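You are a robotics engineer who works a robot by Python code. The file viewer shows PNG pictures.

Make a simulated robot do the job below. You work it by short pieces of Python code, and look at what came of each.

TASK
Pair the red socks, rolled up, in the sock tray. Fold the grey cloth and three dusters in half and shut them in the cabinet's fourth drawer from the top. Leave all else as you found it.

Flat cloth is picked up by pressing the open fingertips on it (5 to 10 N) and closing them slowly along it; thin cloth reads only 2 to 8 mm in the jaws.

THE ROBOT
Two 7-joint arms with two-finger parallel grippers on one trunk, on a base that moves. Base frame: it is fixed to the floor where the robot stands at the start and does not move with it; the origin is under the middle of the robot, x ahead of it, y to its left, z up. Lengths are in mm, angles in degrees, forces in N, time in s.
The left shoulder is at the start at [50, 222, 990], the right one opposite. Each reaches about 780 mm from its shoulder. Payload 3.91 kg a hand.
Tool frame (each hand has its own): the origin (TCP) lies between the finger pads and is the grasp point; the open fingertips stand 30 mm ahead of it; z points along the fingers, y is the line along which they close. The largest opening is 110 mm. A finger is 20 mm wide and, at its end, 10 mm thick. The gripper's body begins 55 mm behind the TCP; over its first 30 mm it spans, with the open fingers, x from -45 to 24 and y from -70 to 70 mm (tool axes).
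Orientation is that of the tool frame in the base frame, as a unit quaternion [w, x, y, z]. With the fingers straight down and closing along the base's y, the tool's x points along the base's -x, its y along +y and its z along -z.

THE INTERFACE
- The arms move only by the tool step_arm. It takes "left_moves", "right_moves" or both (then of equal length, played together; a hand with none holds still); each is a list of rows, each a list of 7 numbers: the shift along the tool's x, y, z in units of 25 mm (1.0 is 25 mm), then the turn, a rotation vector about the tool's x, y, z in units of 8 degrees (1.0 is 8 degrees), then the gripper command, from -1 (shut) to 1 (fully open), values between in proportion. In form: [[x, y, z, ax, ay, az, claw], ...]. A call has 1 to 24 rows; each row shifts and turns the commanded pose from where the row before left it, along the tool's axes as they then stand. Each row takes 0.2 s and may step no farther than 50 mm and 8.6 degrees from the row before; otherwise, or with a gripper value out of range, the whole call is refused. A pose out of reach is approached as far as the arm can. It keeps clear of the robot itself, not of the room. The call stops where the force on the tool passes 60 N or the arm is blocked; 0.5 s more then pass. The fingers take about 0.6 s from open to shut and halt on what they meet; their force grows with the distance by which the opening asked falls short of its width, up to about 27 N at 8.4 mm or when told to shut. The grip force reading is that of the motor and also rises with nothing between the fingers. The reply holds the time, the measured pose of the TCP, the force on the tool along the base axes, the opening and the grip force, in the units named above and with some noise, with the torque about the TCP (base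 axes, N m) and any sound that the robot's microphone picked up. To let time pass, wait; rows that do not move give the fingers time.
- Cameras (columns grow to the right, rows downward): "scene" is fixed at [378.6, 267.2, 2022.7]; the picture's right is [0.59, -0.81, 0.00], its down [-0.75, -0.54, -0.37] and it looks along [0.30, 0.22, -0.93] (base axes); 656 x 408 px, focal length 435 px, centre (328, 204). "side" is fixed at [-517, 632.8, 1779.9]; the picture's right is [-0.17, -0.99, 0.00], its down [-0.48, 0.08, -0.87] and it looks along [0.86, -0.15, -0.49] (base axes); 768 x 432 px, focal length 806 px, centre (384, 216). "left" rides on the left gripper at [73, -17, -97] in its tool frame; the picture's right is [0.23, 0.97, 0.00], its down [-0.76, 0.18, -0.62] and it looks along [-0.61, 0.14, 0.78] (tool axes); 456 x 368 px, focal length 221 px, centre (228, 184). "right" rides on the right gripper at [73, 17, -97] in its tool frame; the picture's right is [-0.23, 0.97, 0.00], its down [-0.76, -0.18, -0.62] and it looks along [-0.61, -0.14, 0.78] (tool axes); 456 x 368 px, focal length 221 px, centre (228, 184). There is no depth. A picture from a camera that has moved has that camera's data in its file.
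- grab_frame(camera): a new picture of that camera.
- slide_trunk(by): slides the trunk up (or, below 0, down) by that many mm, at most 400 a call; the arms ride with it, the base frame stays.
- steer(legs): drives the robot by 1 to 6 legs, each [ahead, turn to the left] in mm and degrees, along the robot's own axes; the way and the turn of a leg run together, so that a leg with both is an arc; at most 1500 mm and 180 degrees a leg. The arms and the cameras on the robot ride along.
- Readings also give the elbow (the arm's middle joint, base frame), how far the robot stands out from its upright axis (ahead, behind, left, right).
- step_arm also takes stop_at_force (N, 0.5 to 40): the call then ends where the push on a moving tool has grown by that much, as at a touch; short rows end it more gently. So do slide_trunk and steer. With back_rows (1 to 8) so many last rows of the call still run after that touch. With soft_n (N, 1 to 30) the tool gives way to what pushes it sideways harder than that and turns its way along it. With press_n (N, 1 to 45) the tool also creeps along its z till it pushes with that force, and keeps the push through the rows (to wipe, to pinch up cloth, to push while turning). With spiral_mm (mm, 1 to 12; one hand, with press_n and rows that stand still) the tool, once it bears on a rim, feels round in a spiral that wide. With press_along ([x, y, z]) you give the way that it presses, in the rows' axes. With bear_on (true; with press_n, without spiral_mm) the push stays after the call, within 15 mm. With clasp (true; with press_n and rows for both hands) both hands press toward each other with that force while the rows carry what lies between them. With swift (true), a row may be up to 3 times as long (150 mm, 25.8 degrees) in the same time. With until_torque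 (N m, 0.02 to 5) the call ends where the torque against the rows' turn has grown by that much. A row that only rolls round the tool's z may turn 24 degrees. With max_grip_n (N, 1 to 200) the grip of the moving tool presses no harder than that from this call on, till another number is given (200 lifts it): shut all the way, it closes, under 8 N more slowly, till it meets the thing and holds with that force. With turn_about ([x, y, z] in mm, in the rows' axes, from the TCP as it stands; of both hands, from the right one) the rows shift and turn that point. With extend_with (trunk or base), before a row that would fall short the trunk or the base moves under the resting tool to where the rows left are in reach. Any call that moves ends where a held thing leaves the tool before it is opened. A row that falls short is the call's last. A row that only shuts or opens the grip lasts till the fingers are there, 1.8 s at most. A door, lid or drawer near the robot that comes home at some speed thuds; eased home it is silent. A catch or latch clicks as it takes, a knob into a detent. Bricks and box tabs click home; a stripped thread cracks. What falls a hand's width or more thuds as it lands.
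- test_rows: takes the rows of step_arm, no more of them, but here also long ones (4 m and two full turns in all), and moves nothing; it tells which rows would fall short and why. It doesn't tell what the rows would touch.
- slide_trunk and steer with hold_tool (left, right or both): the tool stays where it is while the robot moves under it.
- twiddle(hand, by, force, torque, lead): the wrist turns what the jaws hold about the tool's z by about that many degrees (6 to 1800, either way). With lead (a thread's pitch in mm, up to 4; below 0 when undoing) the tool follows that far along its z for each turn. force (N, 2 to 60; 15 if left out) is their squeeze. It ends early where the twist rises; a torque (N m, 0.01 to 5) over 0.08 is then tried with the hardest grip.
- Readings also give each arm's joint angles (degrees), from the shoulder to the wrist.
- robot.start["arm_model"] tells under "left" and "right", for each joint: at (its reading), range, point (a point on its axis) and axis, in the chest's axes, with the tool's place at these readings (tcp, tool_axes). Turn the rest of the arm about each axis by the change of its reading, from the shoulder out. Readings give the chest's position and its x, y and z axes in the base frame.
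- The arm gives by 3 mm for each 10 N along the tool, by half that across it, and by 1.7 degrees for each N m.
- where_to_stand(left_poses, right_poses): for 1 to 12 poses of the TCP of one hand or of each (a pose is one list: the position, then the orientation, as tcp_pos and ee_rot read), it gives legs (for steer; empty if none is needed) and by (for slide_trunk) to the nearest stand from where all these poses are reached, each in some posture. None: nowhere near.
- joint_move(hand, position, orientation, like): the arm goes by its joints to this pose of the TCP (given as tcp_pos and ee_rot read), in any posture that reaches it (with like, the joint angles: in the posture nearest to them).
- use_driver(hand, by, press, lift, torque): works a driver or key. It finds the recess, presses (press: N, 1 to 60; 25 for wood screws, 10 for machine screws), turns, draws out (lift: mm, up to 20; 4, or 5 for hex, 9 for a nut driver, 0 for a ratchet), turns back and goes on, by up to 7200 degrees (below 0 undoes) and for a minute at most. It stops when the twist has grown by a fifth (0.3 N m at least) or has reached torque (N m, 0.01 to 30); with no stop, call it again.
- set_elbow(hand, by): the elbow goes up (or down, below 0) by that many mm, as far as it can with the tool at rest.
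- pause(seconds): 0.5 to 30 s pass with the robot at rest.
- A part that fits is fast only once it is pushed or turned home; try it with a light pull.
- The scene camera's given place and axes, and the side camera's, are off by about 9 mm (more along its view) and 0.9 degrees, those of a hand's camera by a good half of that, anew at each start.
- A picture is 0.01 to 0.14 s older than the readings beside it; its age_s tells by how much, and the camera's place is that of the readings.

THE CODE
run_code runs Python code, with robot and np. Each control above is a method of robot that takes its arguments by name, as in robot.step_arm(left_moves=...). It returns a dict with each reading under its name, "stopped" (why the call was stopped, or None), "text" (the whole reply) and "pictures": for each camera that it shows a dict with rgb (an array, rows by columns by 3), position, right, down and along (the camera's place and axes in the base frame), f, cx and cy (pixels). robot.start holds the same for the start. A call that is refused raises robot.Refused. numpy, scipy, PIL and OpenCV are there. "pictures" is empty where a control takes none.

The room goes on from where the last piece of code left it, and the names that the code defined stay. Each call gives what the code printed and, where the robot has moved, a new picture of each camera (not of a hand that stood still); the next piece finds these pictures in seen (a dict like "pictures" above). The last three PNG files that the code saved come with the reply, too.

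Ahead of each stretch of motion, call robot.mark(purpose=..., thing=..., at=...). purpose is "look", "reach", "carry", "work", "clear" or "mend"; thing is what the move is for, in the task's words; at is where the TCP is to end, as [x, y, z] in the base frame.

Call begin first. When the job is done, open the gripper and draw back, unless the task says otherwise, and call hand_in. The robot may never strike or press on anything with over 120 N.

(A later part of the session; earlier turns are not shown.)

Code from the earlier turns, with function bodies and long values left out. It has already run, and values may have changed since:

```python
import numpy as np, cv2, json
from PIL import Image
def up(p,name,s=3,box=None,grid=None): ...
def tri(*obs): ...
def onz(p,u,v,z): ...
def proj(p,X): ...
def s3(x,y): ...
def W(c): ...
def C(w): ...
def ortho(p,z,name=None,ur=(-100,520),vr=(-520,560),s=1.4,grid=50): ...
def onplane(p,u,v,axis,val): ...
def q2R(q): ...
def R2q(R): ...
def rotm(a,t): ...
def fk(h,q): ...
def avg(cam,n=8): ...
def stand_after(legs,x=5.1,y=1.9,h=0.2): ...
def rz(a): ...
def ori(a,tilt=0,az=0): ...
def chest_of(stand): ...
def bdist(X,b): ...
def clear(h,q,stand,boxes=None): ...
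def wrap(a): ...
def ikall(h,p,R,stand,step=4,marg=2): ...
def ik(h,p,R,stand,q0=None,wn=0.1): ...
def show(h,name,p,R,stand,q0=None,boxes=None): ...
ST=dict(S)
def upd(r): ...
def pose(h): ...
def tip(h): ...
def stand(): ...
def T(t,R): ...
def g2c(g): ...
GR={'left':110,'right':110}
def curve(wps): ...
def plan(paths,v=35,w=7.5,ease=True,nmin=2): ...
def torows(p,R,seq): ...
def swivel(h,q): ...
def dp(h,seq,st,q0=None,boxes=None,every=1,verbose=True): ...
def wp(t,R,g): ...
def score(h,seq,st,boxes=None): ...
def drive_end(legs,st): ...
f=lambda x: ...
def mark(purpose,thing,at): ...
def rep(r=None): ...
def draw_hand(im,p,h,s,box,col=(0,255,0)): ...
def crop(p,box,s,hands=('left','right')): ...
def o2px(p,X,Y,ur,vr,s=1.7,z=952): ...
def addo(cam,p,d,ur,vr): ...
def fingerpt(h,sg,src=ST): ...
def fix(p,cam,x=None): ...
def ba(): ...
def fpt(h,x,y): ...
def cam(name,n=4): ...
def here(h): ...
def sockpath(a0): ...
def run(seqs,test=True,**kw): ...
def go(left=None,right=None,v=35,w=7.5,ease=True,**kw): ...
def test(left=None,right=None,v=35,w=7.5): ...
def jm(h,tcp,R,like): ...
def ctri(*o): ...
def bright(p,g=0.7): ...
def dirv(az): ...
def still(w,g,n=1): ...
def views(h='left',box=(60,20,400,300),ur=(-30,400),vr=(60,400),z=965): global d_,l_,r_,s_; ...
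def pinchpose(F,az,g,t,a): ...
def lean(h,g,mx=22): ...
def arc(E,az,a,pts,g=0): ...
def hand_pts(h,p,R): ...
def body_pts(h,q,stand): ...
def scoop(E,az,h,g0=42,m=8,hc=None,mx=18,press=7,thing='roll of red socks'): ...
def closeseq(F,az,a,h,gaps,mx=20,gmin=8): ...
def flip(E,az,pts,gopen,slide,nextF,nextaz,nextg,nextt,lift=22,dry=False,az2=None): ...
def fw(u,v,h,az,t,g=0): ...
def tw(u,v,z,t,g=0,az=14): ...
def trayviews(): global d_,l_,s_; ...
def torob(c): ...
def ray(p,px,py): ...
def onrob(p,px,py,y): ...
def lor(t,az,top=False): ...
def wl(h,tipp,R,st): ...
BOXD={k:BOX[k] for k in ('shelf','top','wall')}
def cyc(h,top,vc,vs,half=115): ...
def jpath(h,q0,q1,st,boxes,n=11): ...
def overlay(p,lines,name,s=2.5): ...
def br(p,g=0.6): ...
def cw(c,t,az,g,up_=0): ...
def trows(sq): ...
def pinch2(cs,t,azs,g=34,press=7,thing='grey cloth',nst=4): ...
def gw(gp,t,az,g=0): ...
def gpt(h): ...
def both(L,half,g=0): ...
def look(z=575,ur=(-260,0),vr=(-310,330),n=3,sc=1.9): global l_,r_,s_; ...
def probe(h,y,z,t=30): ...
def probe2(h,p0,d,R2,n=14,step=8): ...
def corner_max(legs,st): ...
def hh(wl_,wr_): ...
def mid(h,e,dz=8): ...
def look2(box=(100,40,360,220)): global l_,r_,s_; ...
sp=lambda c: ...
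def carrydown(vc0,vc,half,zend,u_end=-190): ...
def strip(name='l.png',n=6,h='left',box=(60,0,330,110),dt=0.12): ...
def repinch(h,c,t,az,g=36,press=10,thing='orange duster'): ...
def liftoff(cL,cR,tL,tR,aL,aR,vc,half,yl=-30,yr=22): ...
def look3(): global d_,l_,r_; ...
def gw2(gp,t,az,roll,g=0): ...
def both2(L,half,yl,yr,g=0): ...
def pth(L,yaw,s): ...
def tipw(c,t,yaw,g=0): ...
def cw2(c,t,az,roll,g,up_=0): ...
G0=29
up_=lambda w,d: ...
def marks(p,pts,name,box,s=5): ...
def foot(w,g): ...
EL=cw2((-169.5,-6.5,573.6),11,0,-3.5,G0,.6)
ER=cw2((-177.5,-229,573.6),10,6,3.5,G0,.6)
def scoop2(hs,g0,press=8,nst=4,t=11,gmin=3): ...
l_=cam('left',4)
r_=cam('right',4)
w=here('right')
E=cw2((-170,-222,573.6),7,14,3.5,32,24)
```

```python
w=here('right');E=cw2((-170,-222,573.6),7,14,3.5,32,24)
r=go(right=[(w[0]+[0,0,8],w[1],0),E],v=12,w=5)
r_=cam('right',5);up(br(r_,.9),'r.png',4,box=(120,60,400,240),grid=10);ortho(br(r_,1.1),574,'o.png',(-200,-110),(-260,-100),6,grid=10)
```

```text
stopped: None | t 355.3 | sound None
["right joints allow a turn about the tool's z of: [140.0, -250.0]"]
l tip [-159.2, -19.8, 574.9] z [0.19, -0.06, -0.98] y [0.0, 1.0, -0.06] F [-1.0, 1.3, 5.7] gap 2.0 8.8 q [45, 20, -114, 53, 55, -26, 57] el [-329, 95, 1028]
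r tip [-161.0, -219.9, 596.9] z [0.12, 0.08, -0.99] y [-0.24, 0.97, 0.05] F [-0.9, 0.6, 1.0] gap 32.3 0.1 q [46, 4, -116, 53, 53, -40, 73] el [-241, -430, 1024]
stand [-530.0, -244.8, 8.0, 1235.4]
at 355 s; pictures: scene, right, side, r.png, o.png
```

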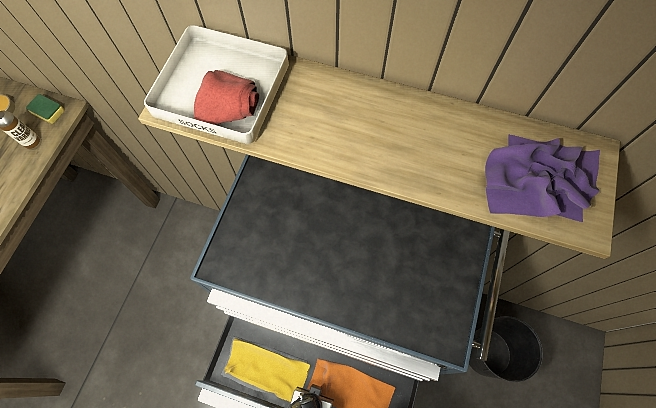

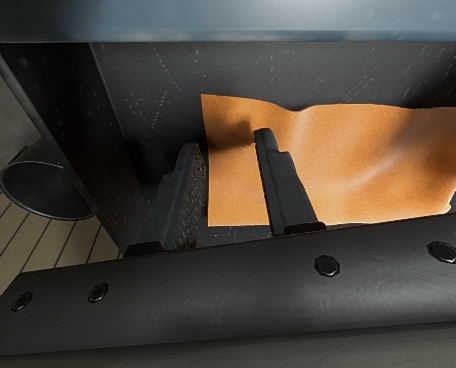

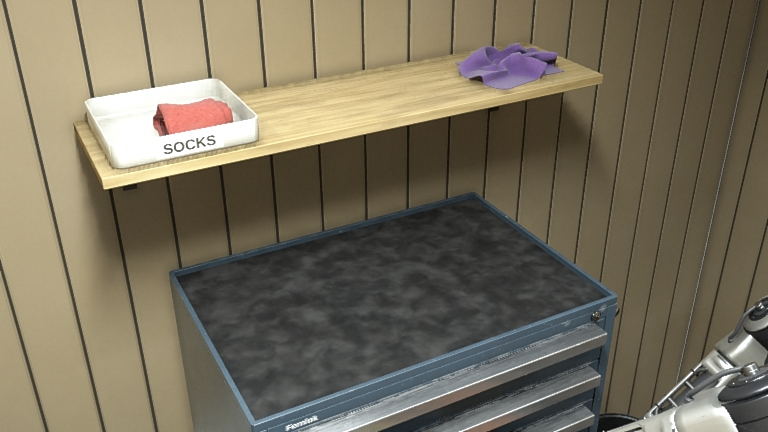

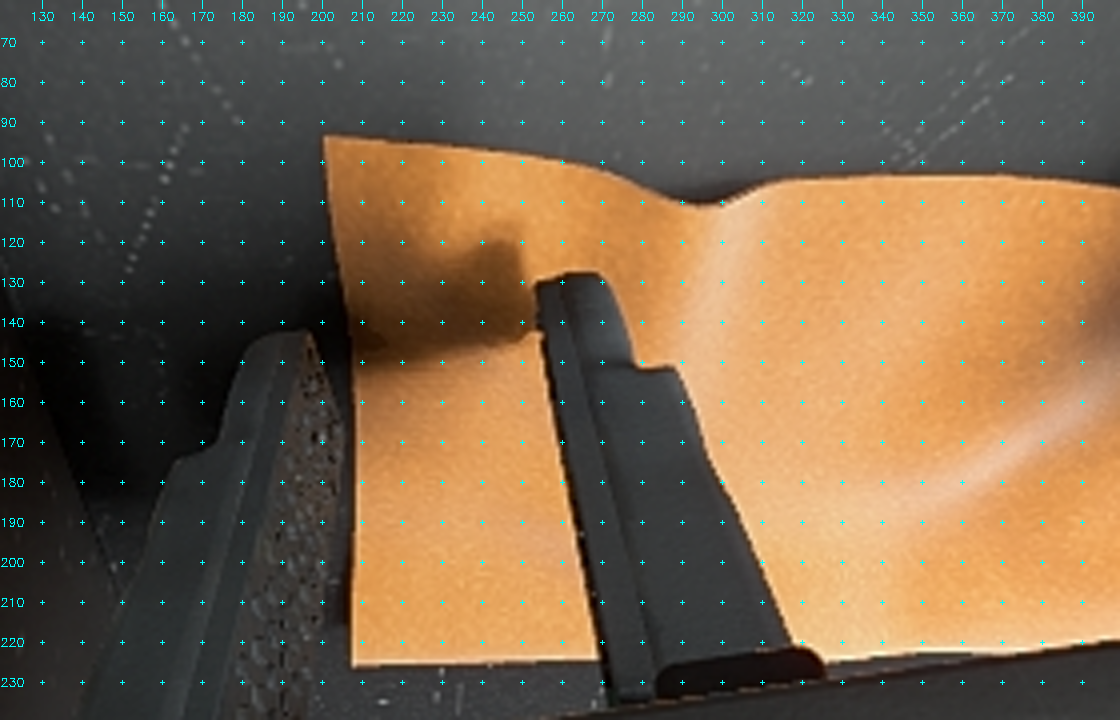

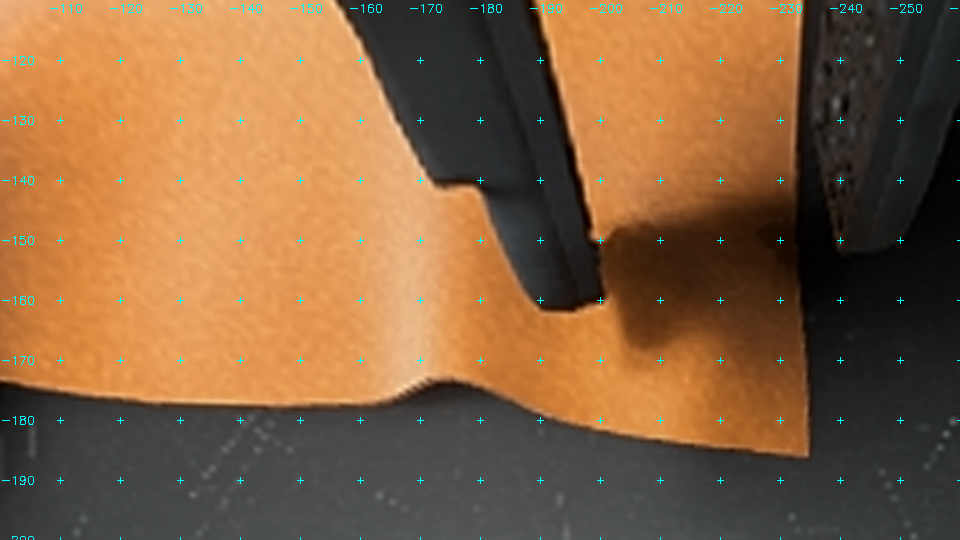

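```python
ER=cw2((-178.5,-212.5,573.8),8,8,0,27,.6)
show('right','',ER[0],ER[1],stand(),np.array(ST['right_joint angles']),BOXD)
mark('mend','orange duster',ER[0])
r=go(right=[up_(ER,8),ER],v=9)
r=scoop2(('right',),27,press=9,nst=5,t=8)
r_=cam('right',4);marks(r_,[],'r.png',(120,90,330,230));print(gpt('left').round(1),gpt('right').round(1))
```

```text
r  [40, -3, -112, 41, 50, -42, 74] e 0 elbow [-269, -399, 1005] {'dfront': 4, 'dR': 16}
stopped: None | t 356.9 | sound None
["right joints allow a turn about the tool's z of: [120.0, -250.0]"]
l tip [-159.2, -19.8, 574.9] z [0.19, -0.06, -0.98] y [0.0, 1.0, -0.06] F [-1.0, 1.4, 5.7] gap 2.0 9.3 q [45, 20, -114, 53, 55, -26, 57] el [-329, 95, 1028]
r tip [-168.5, -210.9, 575.8] z [0.13, 0.02, -0.99] y [-0.14, 0.99, 0.0] F [-1.2, 0.6, 1.8] gap 25.2 0.0 q [42, -3, -115, 41, 53, -41, 74] el [-266, -396, 1008]
stand [-530.1, -244.7, 8.0, 1235.4]
stopped: None | t 359.2 | sound None
["right joints allow a turn about the tool's z of: [110.0, -250.0]"]
l tip [-159.3, -19.8, 574.9] z [0.19, -0.06, -0.98] y [0.0, 1.0, -0.06] F [-0.9, 0.9, 5.0] gap 2.0 8.9 q [45, 20, -114, 53, 55, -26, 57] el [-329, 95, 1028]
r tip [-169.4, -198.7, 574.9] z [0.14, 0.02, -0.99] y [-0.14, 0.99, -0.0] F [-1.0, -1.9, 10.4] gap 2.0 26.8 q [40, -7, -114, 36, 54, -41, 72] el [-275, -381, 1007]
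stand [-530.6, -244.9, 8.0, 1235.5]
[-167.2  -19.9  573.4] [-177.2 -199.9  573.8]
at 359 s; pictures: scene, right, side, r.png
```

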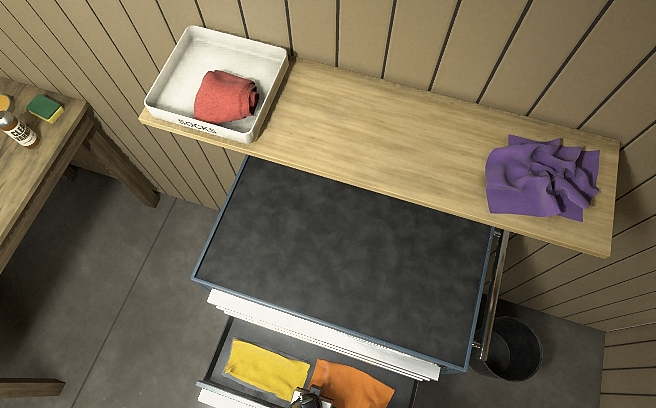

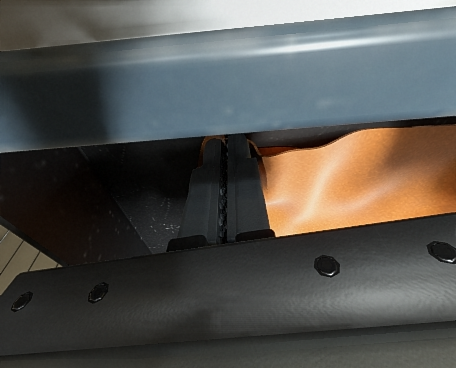

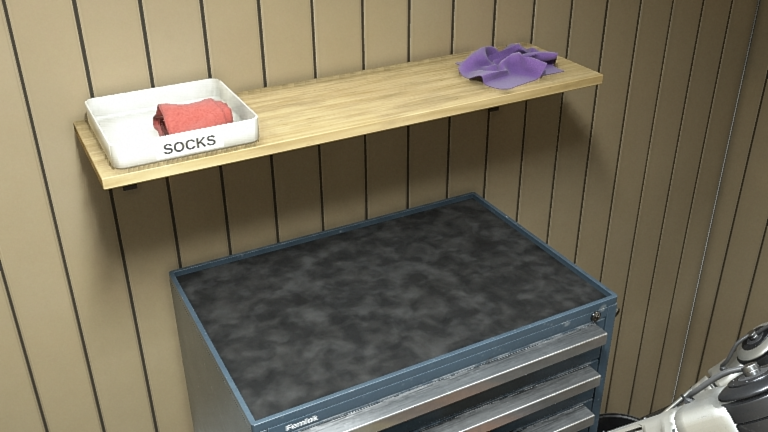

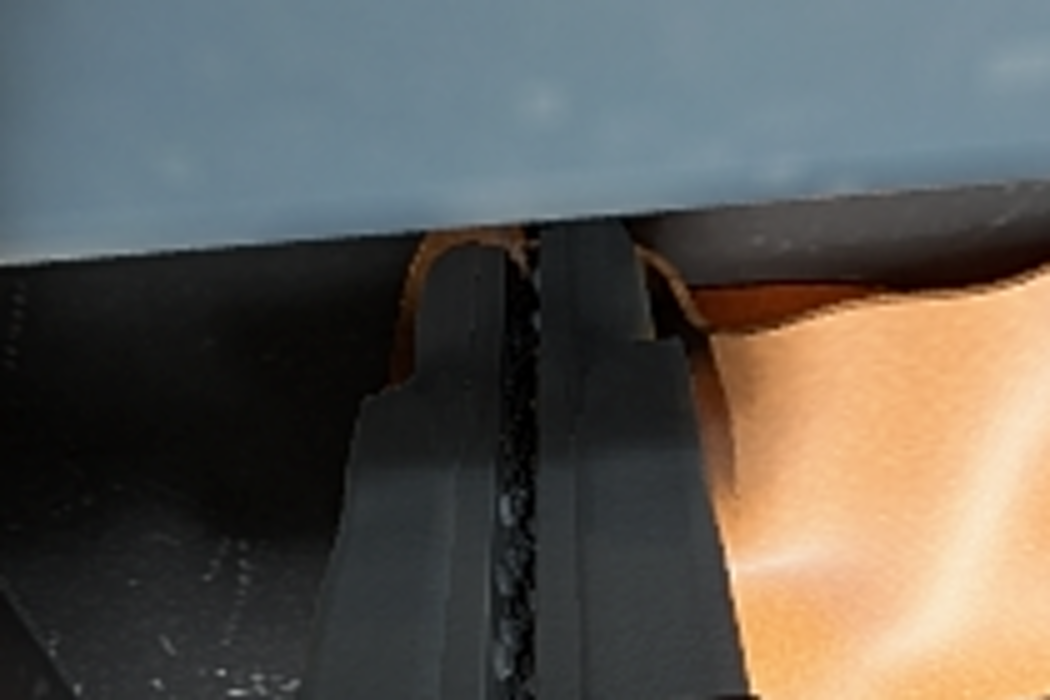

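```python
mark('mend','orange duster',(-192,-132,855))
r=run({h:[(here(h)[0]+[0,0,d],here(h)[1],0) for d in (3,6)] for h in('left','right')})
PL=pth([(-160,-21,610,11,2),(-135,-27,680,14,0),(-160,-35,765,17,0),(-194,-39,828,18,0)],-6,1)
PR=pth([(-168,-204,610,9,0),(-138,-214,680,14,0),(-160,-223,765,17,0),(-194,-227,828,18,0)],10,-1)
r=go(left=PL,right=PR,v=24)
r=robot.pause(seconds=2)
look(z=574,n=1);print(gpt('left').round(),gpt('right').round())
```

```text
stopped: None | t 359.9 | sound None
["left joints allow a turn about the tool's z of: [250.0, -180.0]", "right joints allow a turn about the tool's z of: [120.0, -250.0]"]
l tip [-159.3, -19.2, 579.2] z [0.19, -0.06, -0.98] y [0.0, 1.0, -0.06] F [-0.8, 0.1, 2.7] gap 2.0 8.5 q [46, 21, -114, 55, 54, -27, 58] el [-329, 100, 1031]
r tip [-170.5, -199.0, 578.7] z [0.14, 0.02, -0.99] y [-0.14, 0.99, -0.0] F [-1.3, -0.2, 1.2] gap 2.0 27.1 q [41, -5, -114, 39, 53, -42, 74] el [-270, -387, 1008]
stand [-529.8, -244.7, 8.0, 1235.3]
stopped: None | t 362.9 | sound None
["left joints allow a turn about the tool's z of: [270.0, -170.0]", "right joints allow a turn about the tool's z of: [130.0, -310.0]"]
l tip [-186.0, -38.7, 831.3] z [0.3, -0.03, -0.95] y [0.1, 0.99, -0.0] F [-1.3, 0.6, 1.6] gap 2.0 8.4 q [70, 48, -111, 121, 40, -62, 76] el [-344, 217, 1158]
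r tip [-185.4, -226.5, 830.9] z [0.3, 0.05, -0.95] y [-0.17, 0.99, 0.0] F [0.8, -1.1, -0.1] gap 2.0 26.7 q [70, 19, -111, 114, 42, -78, 105] el [-174, -501, 1130]
stand [-529.7, -244.6, 8.0, 1235.1]
[-194.  -38.  829.] [-193. -228.  828.]
at 365 s; pictures: scene, right, left, side, o.png, l.png, r.png
```

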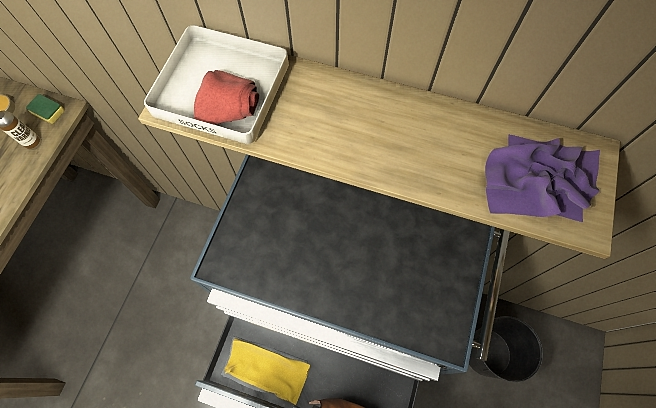

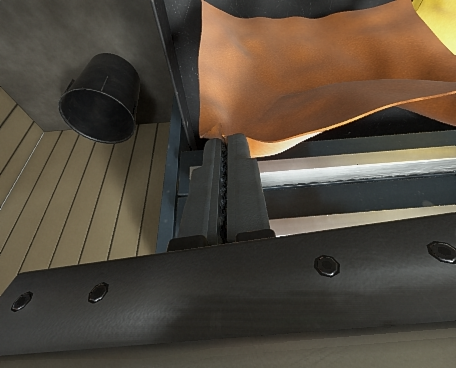

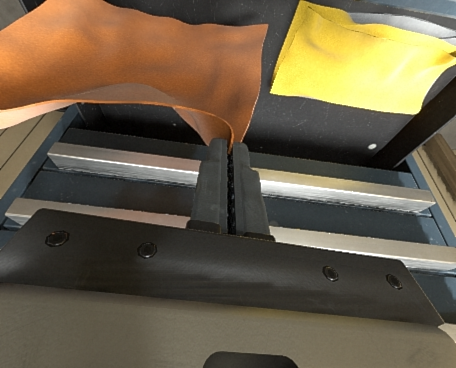

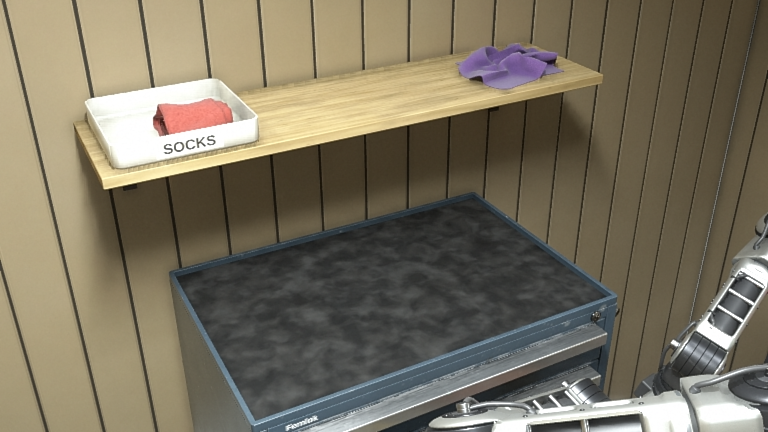

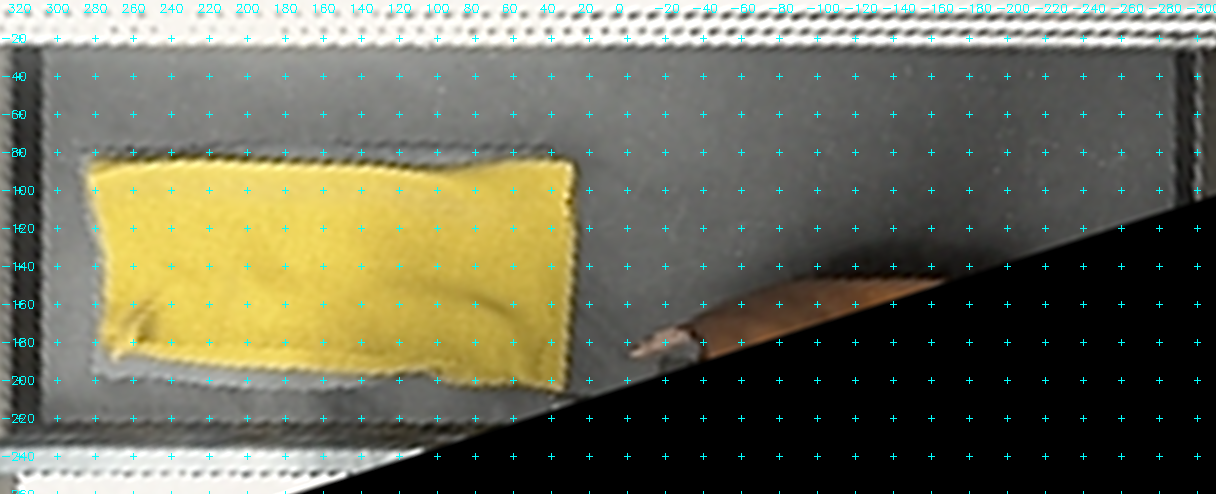

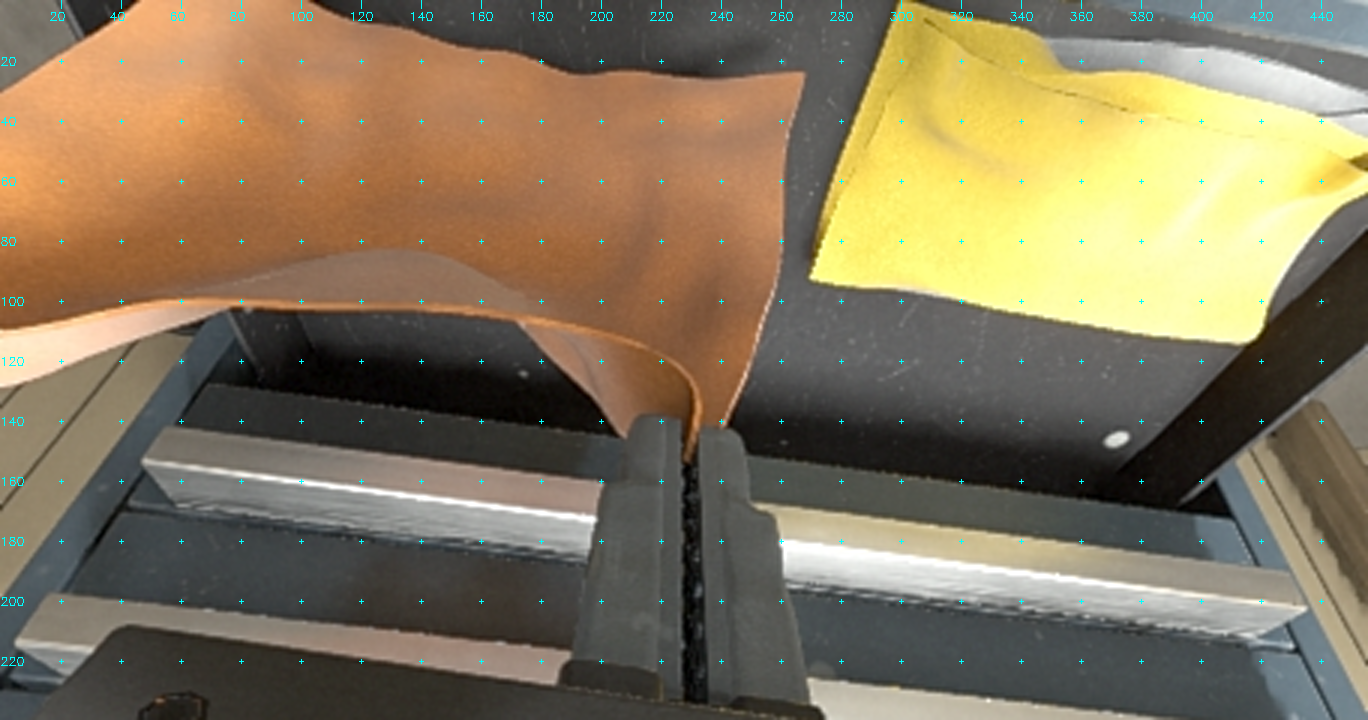

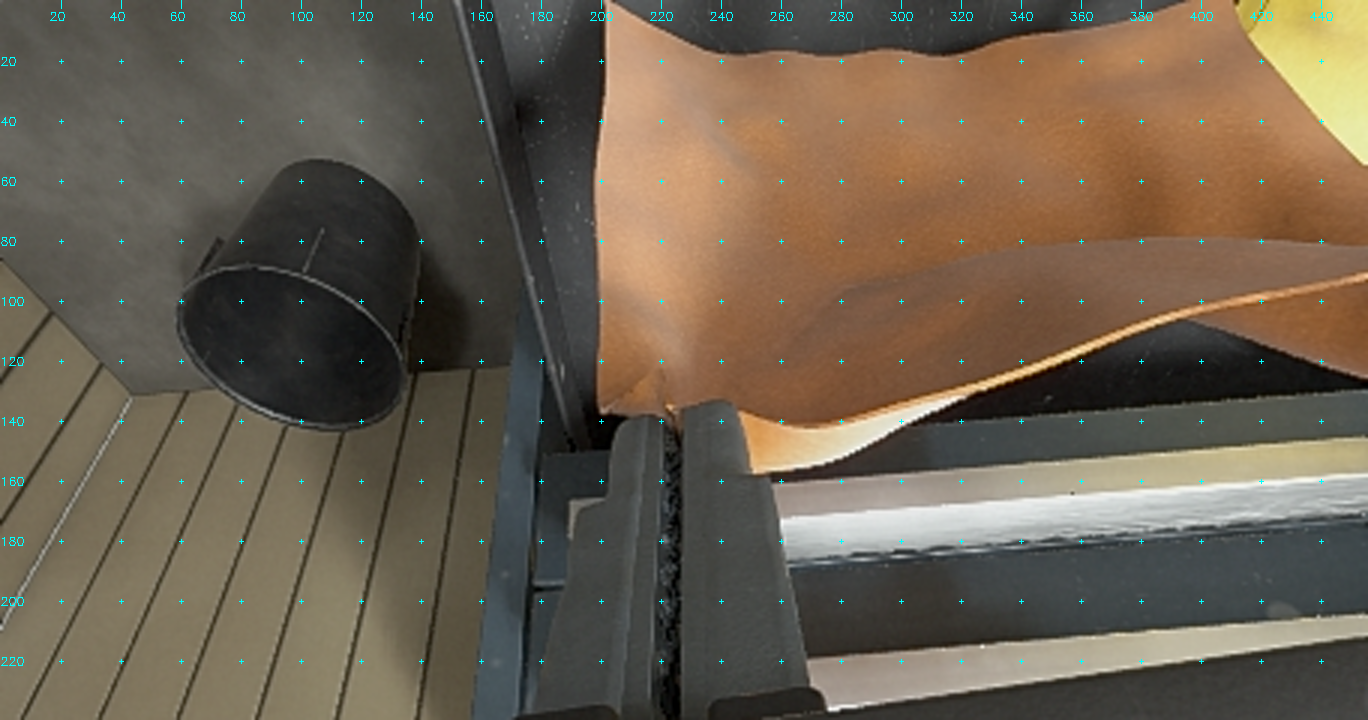

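```python
s_=cam('scene',4);l_=cam('left',6);r_=cam('right',6);d_=cam('side',4)
up(br(l_,.8),'l.png',2);up(br(r_,.8),'r.png',2);up(s_,'s.png',2)
rep()
print(gpt('left'),gpt('right'))
```

```text
l tip [-186.0, -38.7, 831.3] z [0.3, -0.03, -0.95] y [0.1, 0.99, -0.0] F [-1.3, 0.6, 1.6] gap 2.0 8.4 q [70, 48, -111, 121, 40, -62, 76] el [-344, 217, 1158]
r tip [-185.4, -226.5, 830.9] z [0.3, 0.05, -0.95] y [-0.17, 0.99, 0.0] F [0.8, -1.1, -0.1] gap 2.0 26.7 q [70, 19, -111, 114, 42, -78, 105] el [-174, -501, 1130]
stand [-529.7, -244.6, 8.0, 1235.1]
[-193.56972971  -37.95016264  828.89102271] [-192.92584713 -227.78175664  828.4904811 ]
at 365 s; pictures: l.png, r.png, s.png
```

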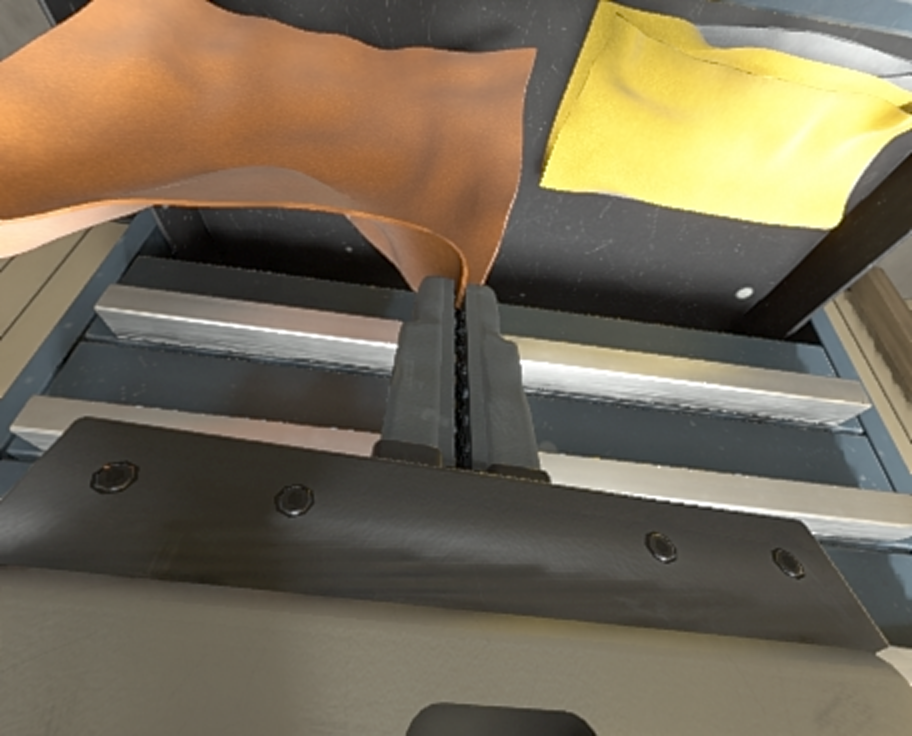

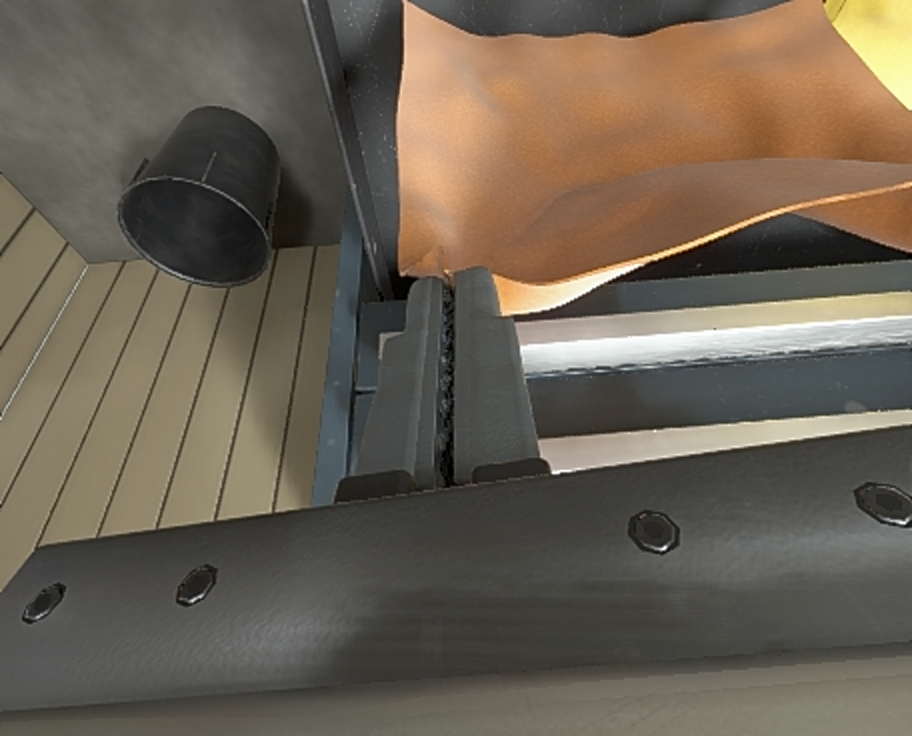

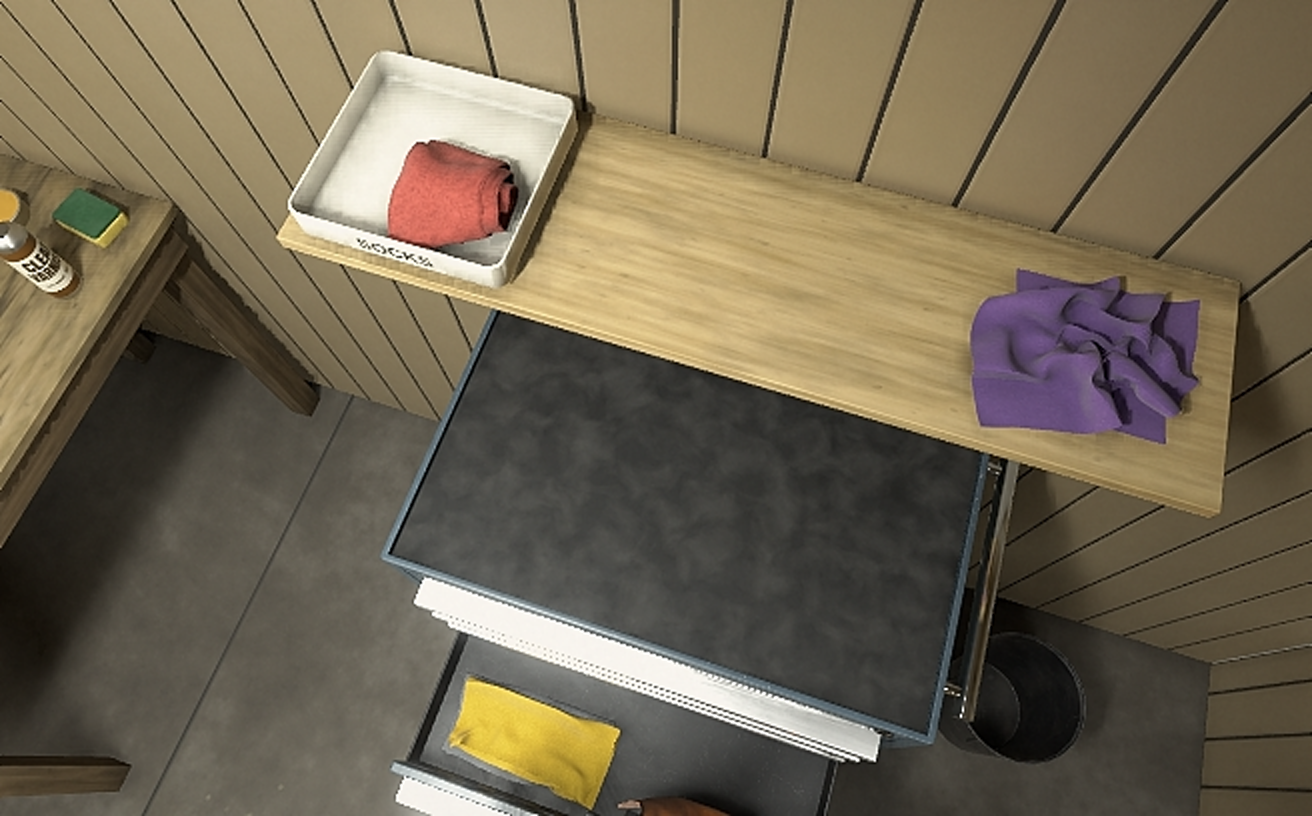

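```python
for z in (590,600,610,620):
    print(z,'LB',C(onz(l_,268,24,z)).round(),'RB',C(onz(r_,202,0,z)).round(),'LB by r',C(onz(r_,410,-2,z)).round(), 'mid l',C(onz(l_,195,24,z)).round(),'mid r',C(onz(r_,300,17,z)).round())
print(C(l_['position']).round(),C(r_['position']).round())
up(d_,'d.png',3,box=(380,130,700,430),grid=20)
up(l_,'l.png',4,box=(60,0,330,180),grid=20);up(r_,'r.png',4,box=(180,0,456,180),grid=20)
```

```text
590 LB [-177.   -1.  590.] RB [-190. -240.  590.] LB by r [-175.   19.  590.] mid l [-163.  -97.  590.] mid r [-164. -117.  590.]
600 LB [-181.   -2.  600.] RB [-193. -240.  600.] LB by r [-178.   11.  600.] mid l [-167.  -95.  600.] mid r [-168. -121.  600.]
610 LB [-184.   -4.  610.] RB [-196. -240.  610.] LB by r [-181.    4.  610.] mid l [-171.  -94.  610.] mid r [-171. -124.  610.]
620 LB [-188.   -5.  620.] RB [-198. -239.  620.] LB by r [-185.   -4.  620.] mid l [-175.  -92.  620.] mid r [-175. -127.  620.]
[-296.  -45.  929.] [-284. -228.  921.]
at 365 s; pictures: d.png, l.png, r.png
```

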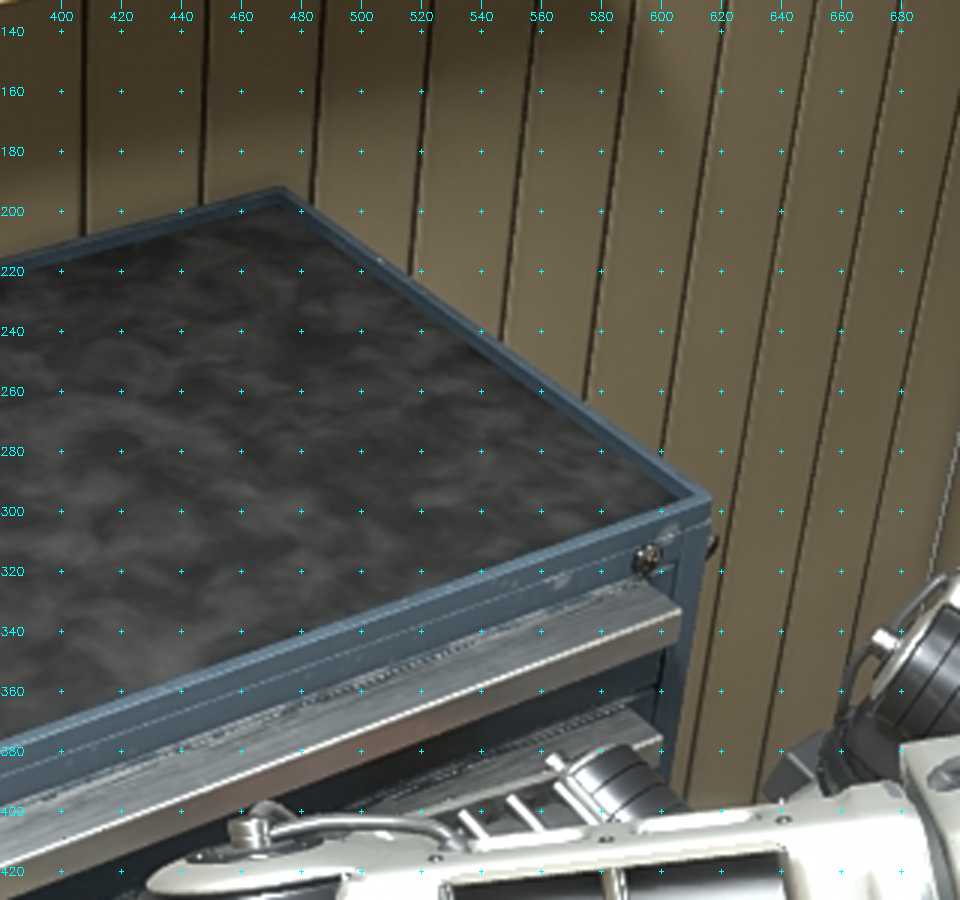

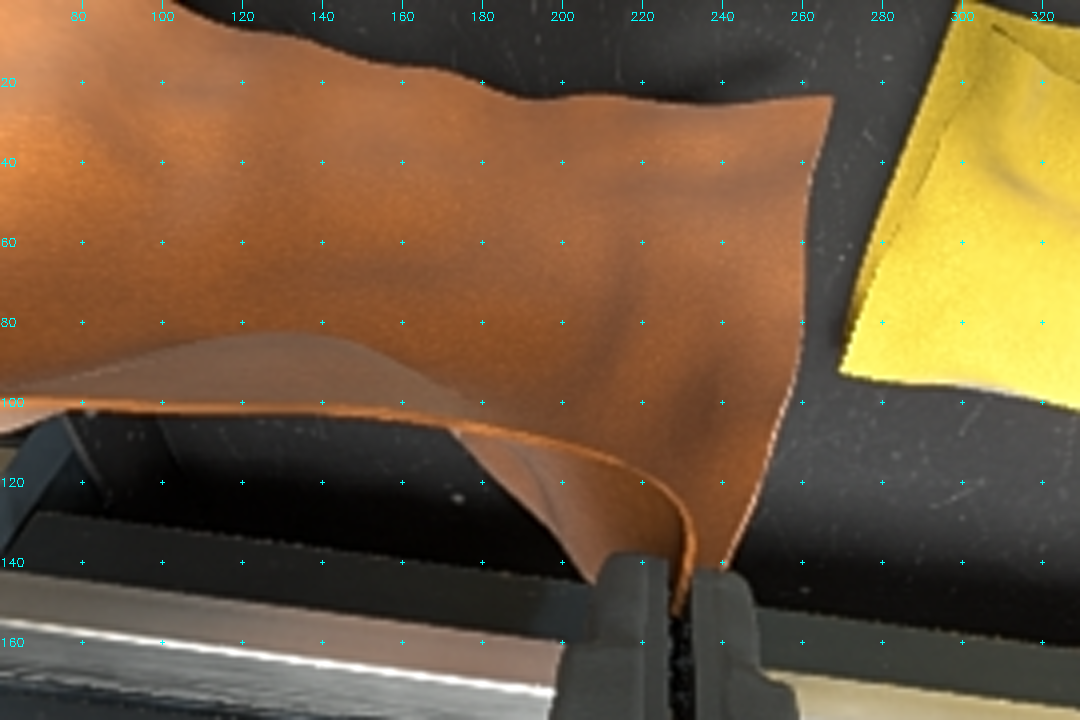

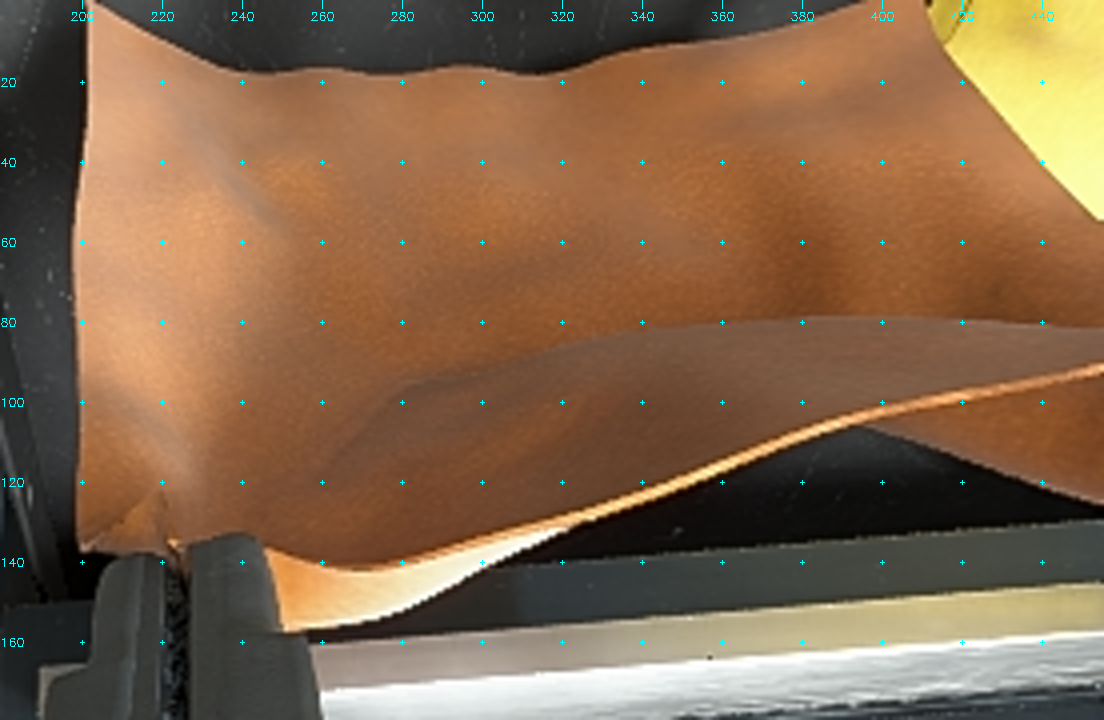

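```python
vc=-132
Pth=[(-190,vc,802,22),(-180,vc,780,25),(-130,vc,728,33),(-74,vc,672,40),(-110,vc,640,28),(-148,vc,614,15)]
o=both2(Pth,100,-6,10)
sq=plan({h:[here(h)]+o[h] for h in o},v=20,w=5)
trows(sq)
for h in sq:
    q=dp(h,sq[h],stand(),np.array(ST[h+'_joint angles']),BOXD,every=3)
print([hh(a,b) for a,b in zip(sq['left'],sq['right'])])
```

```text
17 rows: every row is in reach
0 [-195, -34, 849] [67, 49, -109, 120, 36, -62, 76] sw 96 {}
3 [-176, -31, 797] [57, 46, -108, 111, 19, -54, 81] sw 96 {}
6 [-137, -31, 755] [52, 41, -106, 97, 9, -46, 85] sw 96 {}
9 [-95, -31, 717] [47, 33, -104, 80, -1, -37, 92] sw 96 {}
12 [-109, -31, 677] [45, 29, -104, 71, 11, -33, 82] sw 95 {}
15 [-143, -32, 649] [44, 26, -103, 67, 36, -37, 61] sw 94 {'dfront': 49}
16 [-148, -32, 645] [44, 26, -103, 66, 39, -37, 58] sw 94 {'dfront': 45}
max joint step 9.0 min clear {'shelf': (499, 0), 'top': (78, 10), 'wall': (550, 10), 'handles': (46, 10), 'blue': (444, 2), 'dfront': (45, 16), 'dL': (273, 15), 'dR': (194, 16), 'dfloor': (120, 16)}
0 [-194, -231, 849] [70, 19, -114, 113, 39, -77, 107] sw 90 {}
3 [-176, -233, 797] [61, 19, -115, 105, 23, -74, 108] sw 87 {}
6 [-137, -234, 755] [55, 17, -115, 92, 13, -67, 107] sw 87 {}
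9 [-95, -234, 717] [50, 14, -114, 77, 5, -58, 109] sw 88 {}
12 [-109, -234, 677] [47, 11, -113, 68, 13, -51, 103] sw 88 {}
15 [-143, -232, 649] [46, 8, -112, 62, 33, -47, 89] sw 87 {'dfront': 46}
16 [-148, -232, 645] [46, 8, -112, 61, 36, -47, 86] sw 87 {'dfront': 43}
max joint step 7.0 min clear {'shelf': (372, 0), 'top': (73, 10), 'wall': (545, 10), 'handles': (45, 10), 'blue': (155, 11), 'dfront': (43, 16), 'dL': (473, 16), 'dR': (52, 16), 'dfloor': (120, 16)}
[51, 57, 58, 59, 60, 61, 62, 63, 64, 65, 66, 64, 61, 59, 57, 55, 54]
at 365 s; pictures: scene, side
```

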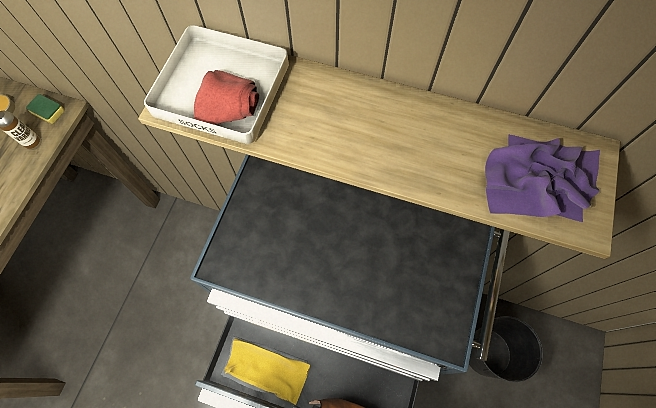

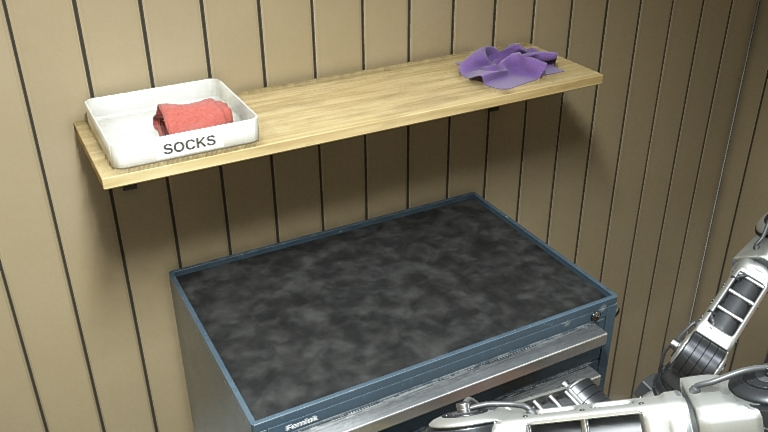

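```python
o=both2(Pth[:4],100,-6,10)
mark('work','orange duster',o['left'][-1][0])
r=go(o['left'],o['right'],v=18,w=5)
look2(box=(60,0,400,200))
ortho(br(s_,.8),575,'o.png',(-260,0),(-310,330),1.9,grid=20);print(gpt('left'),gpt('right'))
```

```text
stopped: None | t 368.4 | sound None
["left joints allow a turn about the tool's z of: [310.0, -180.0]", "right joints allow a turn about the tool's z of: [120.0, -310.0]"]
l tip [-67.9, -33.7, 676.2] z [0.64, -0.07, -0.77] y [0.11, 0.99, 0.0] F [-2.6, -0.4, 3.5] gap 2.0 8.5 q [47, 30, -106, 73, -4, -34, 96] el [-339, 138, 1048]
r tip [-68.0, -229.7, 677.1] z [0.63, 0.11, -0.77] y [-0.17, 0.98, 0.0] F [1.5, -0.1, 2.3] gap 2.0 26.8 q [52, 10, -120, 70, 6, -54, 115] el [-219, -462, 1047]
stand [-529.7, -244.7, 8.0, 1235.6]
[-74.03643931 -33.07926826 671.04410788] [ -74.03557525 -230.79145601  671.93178093]
at 369 s; pictures: scene, right, left, side, l.png, r.png, o.png
```

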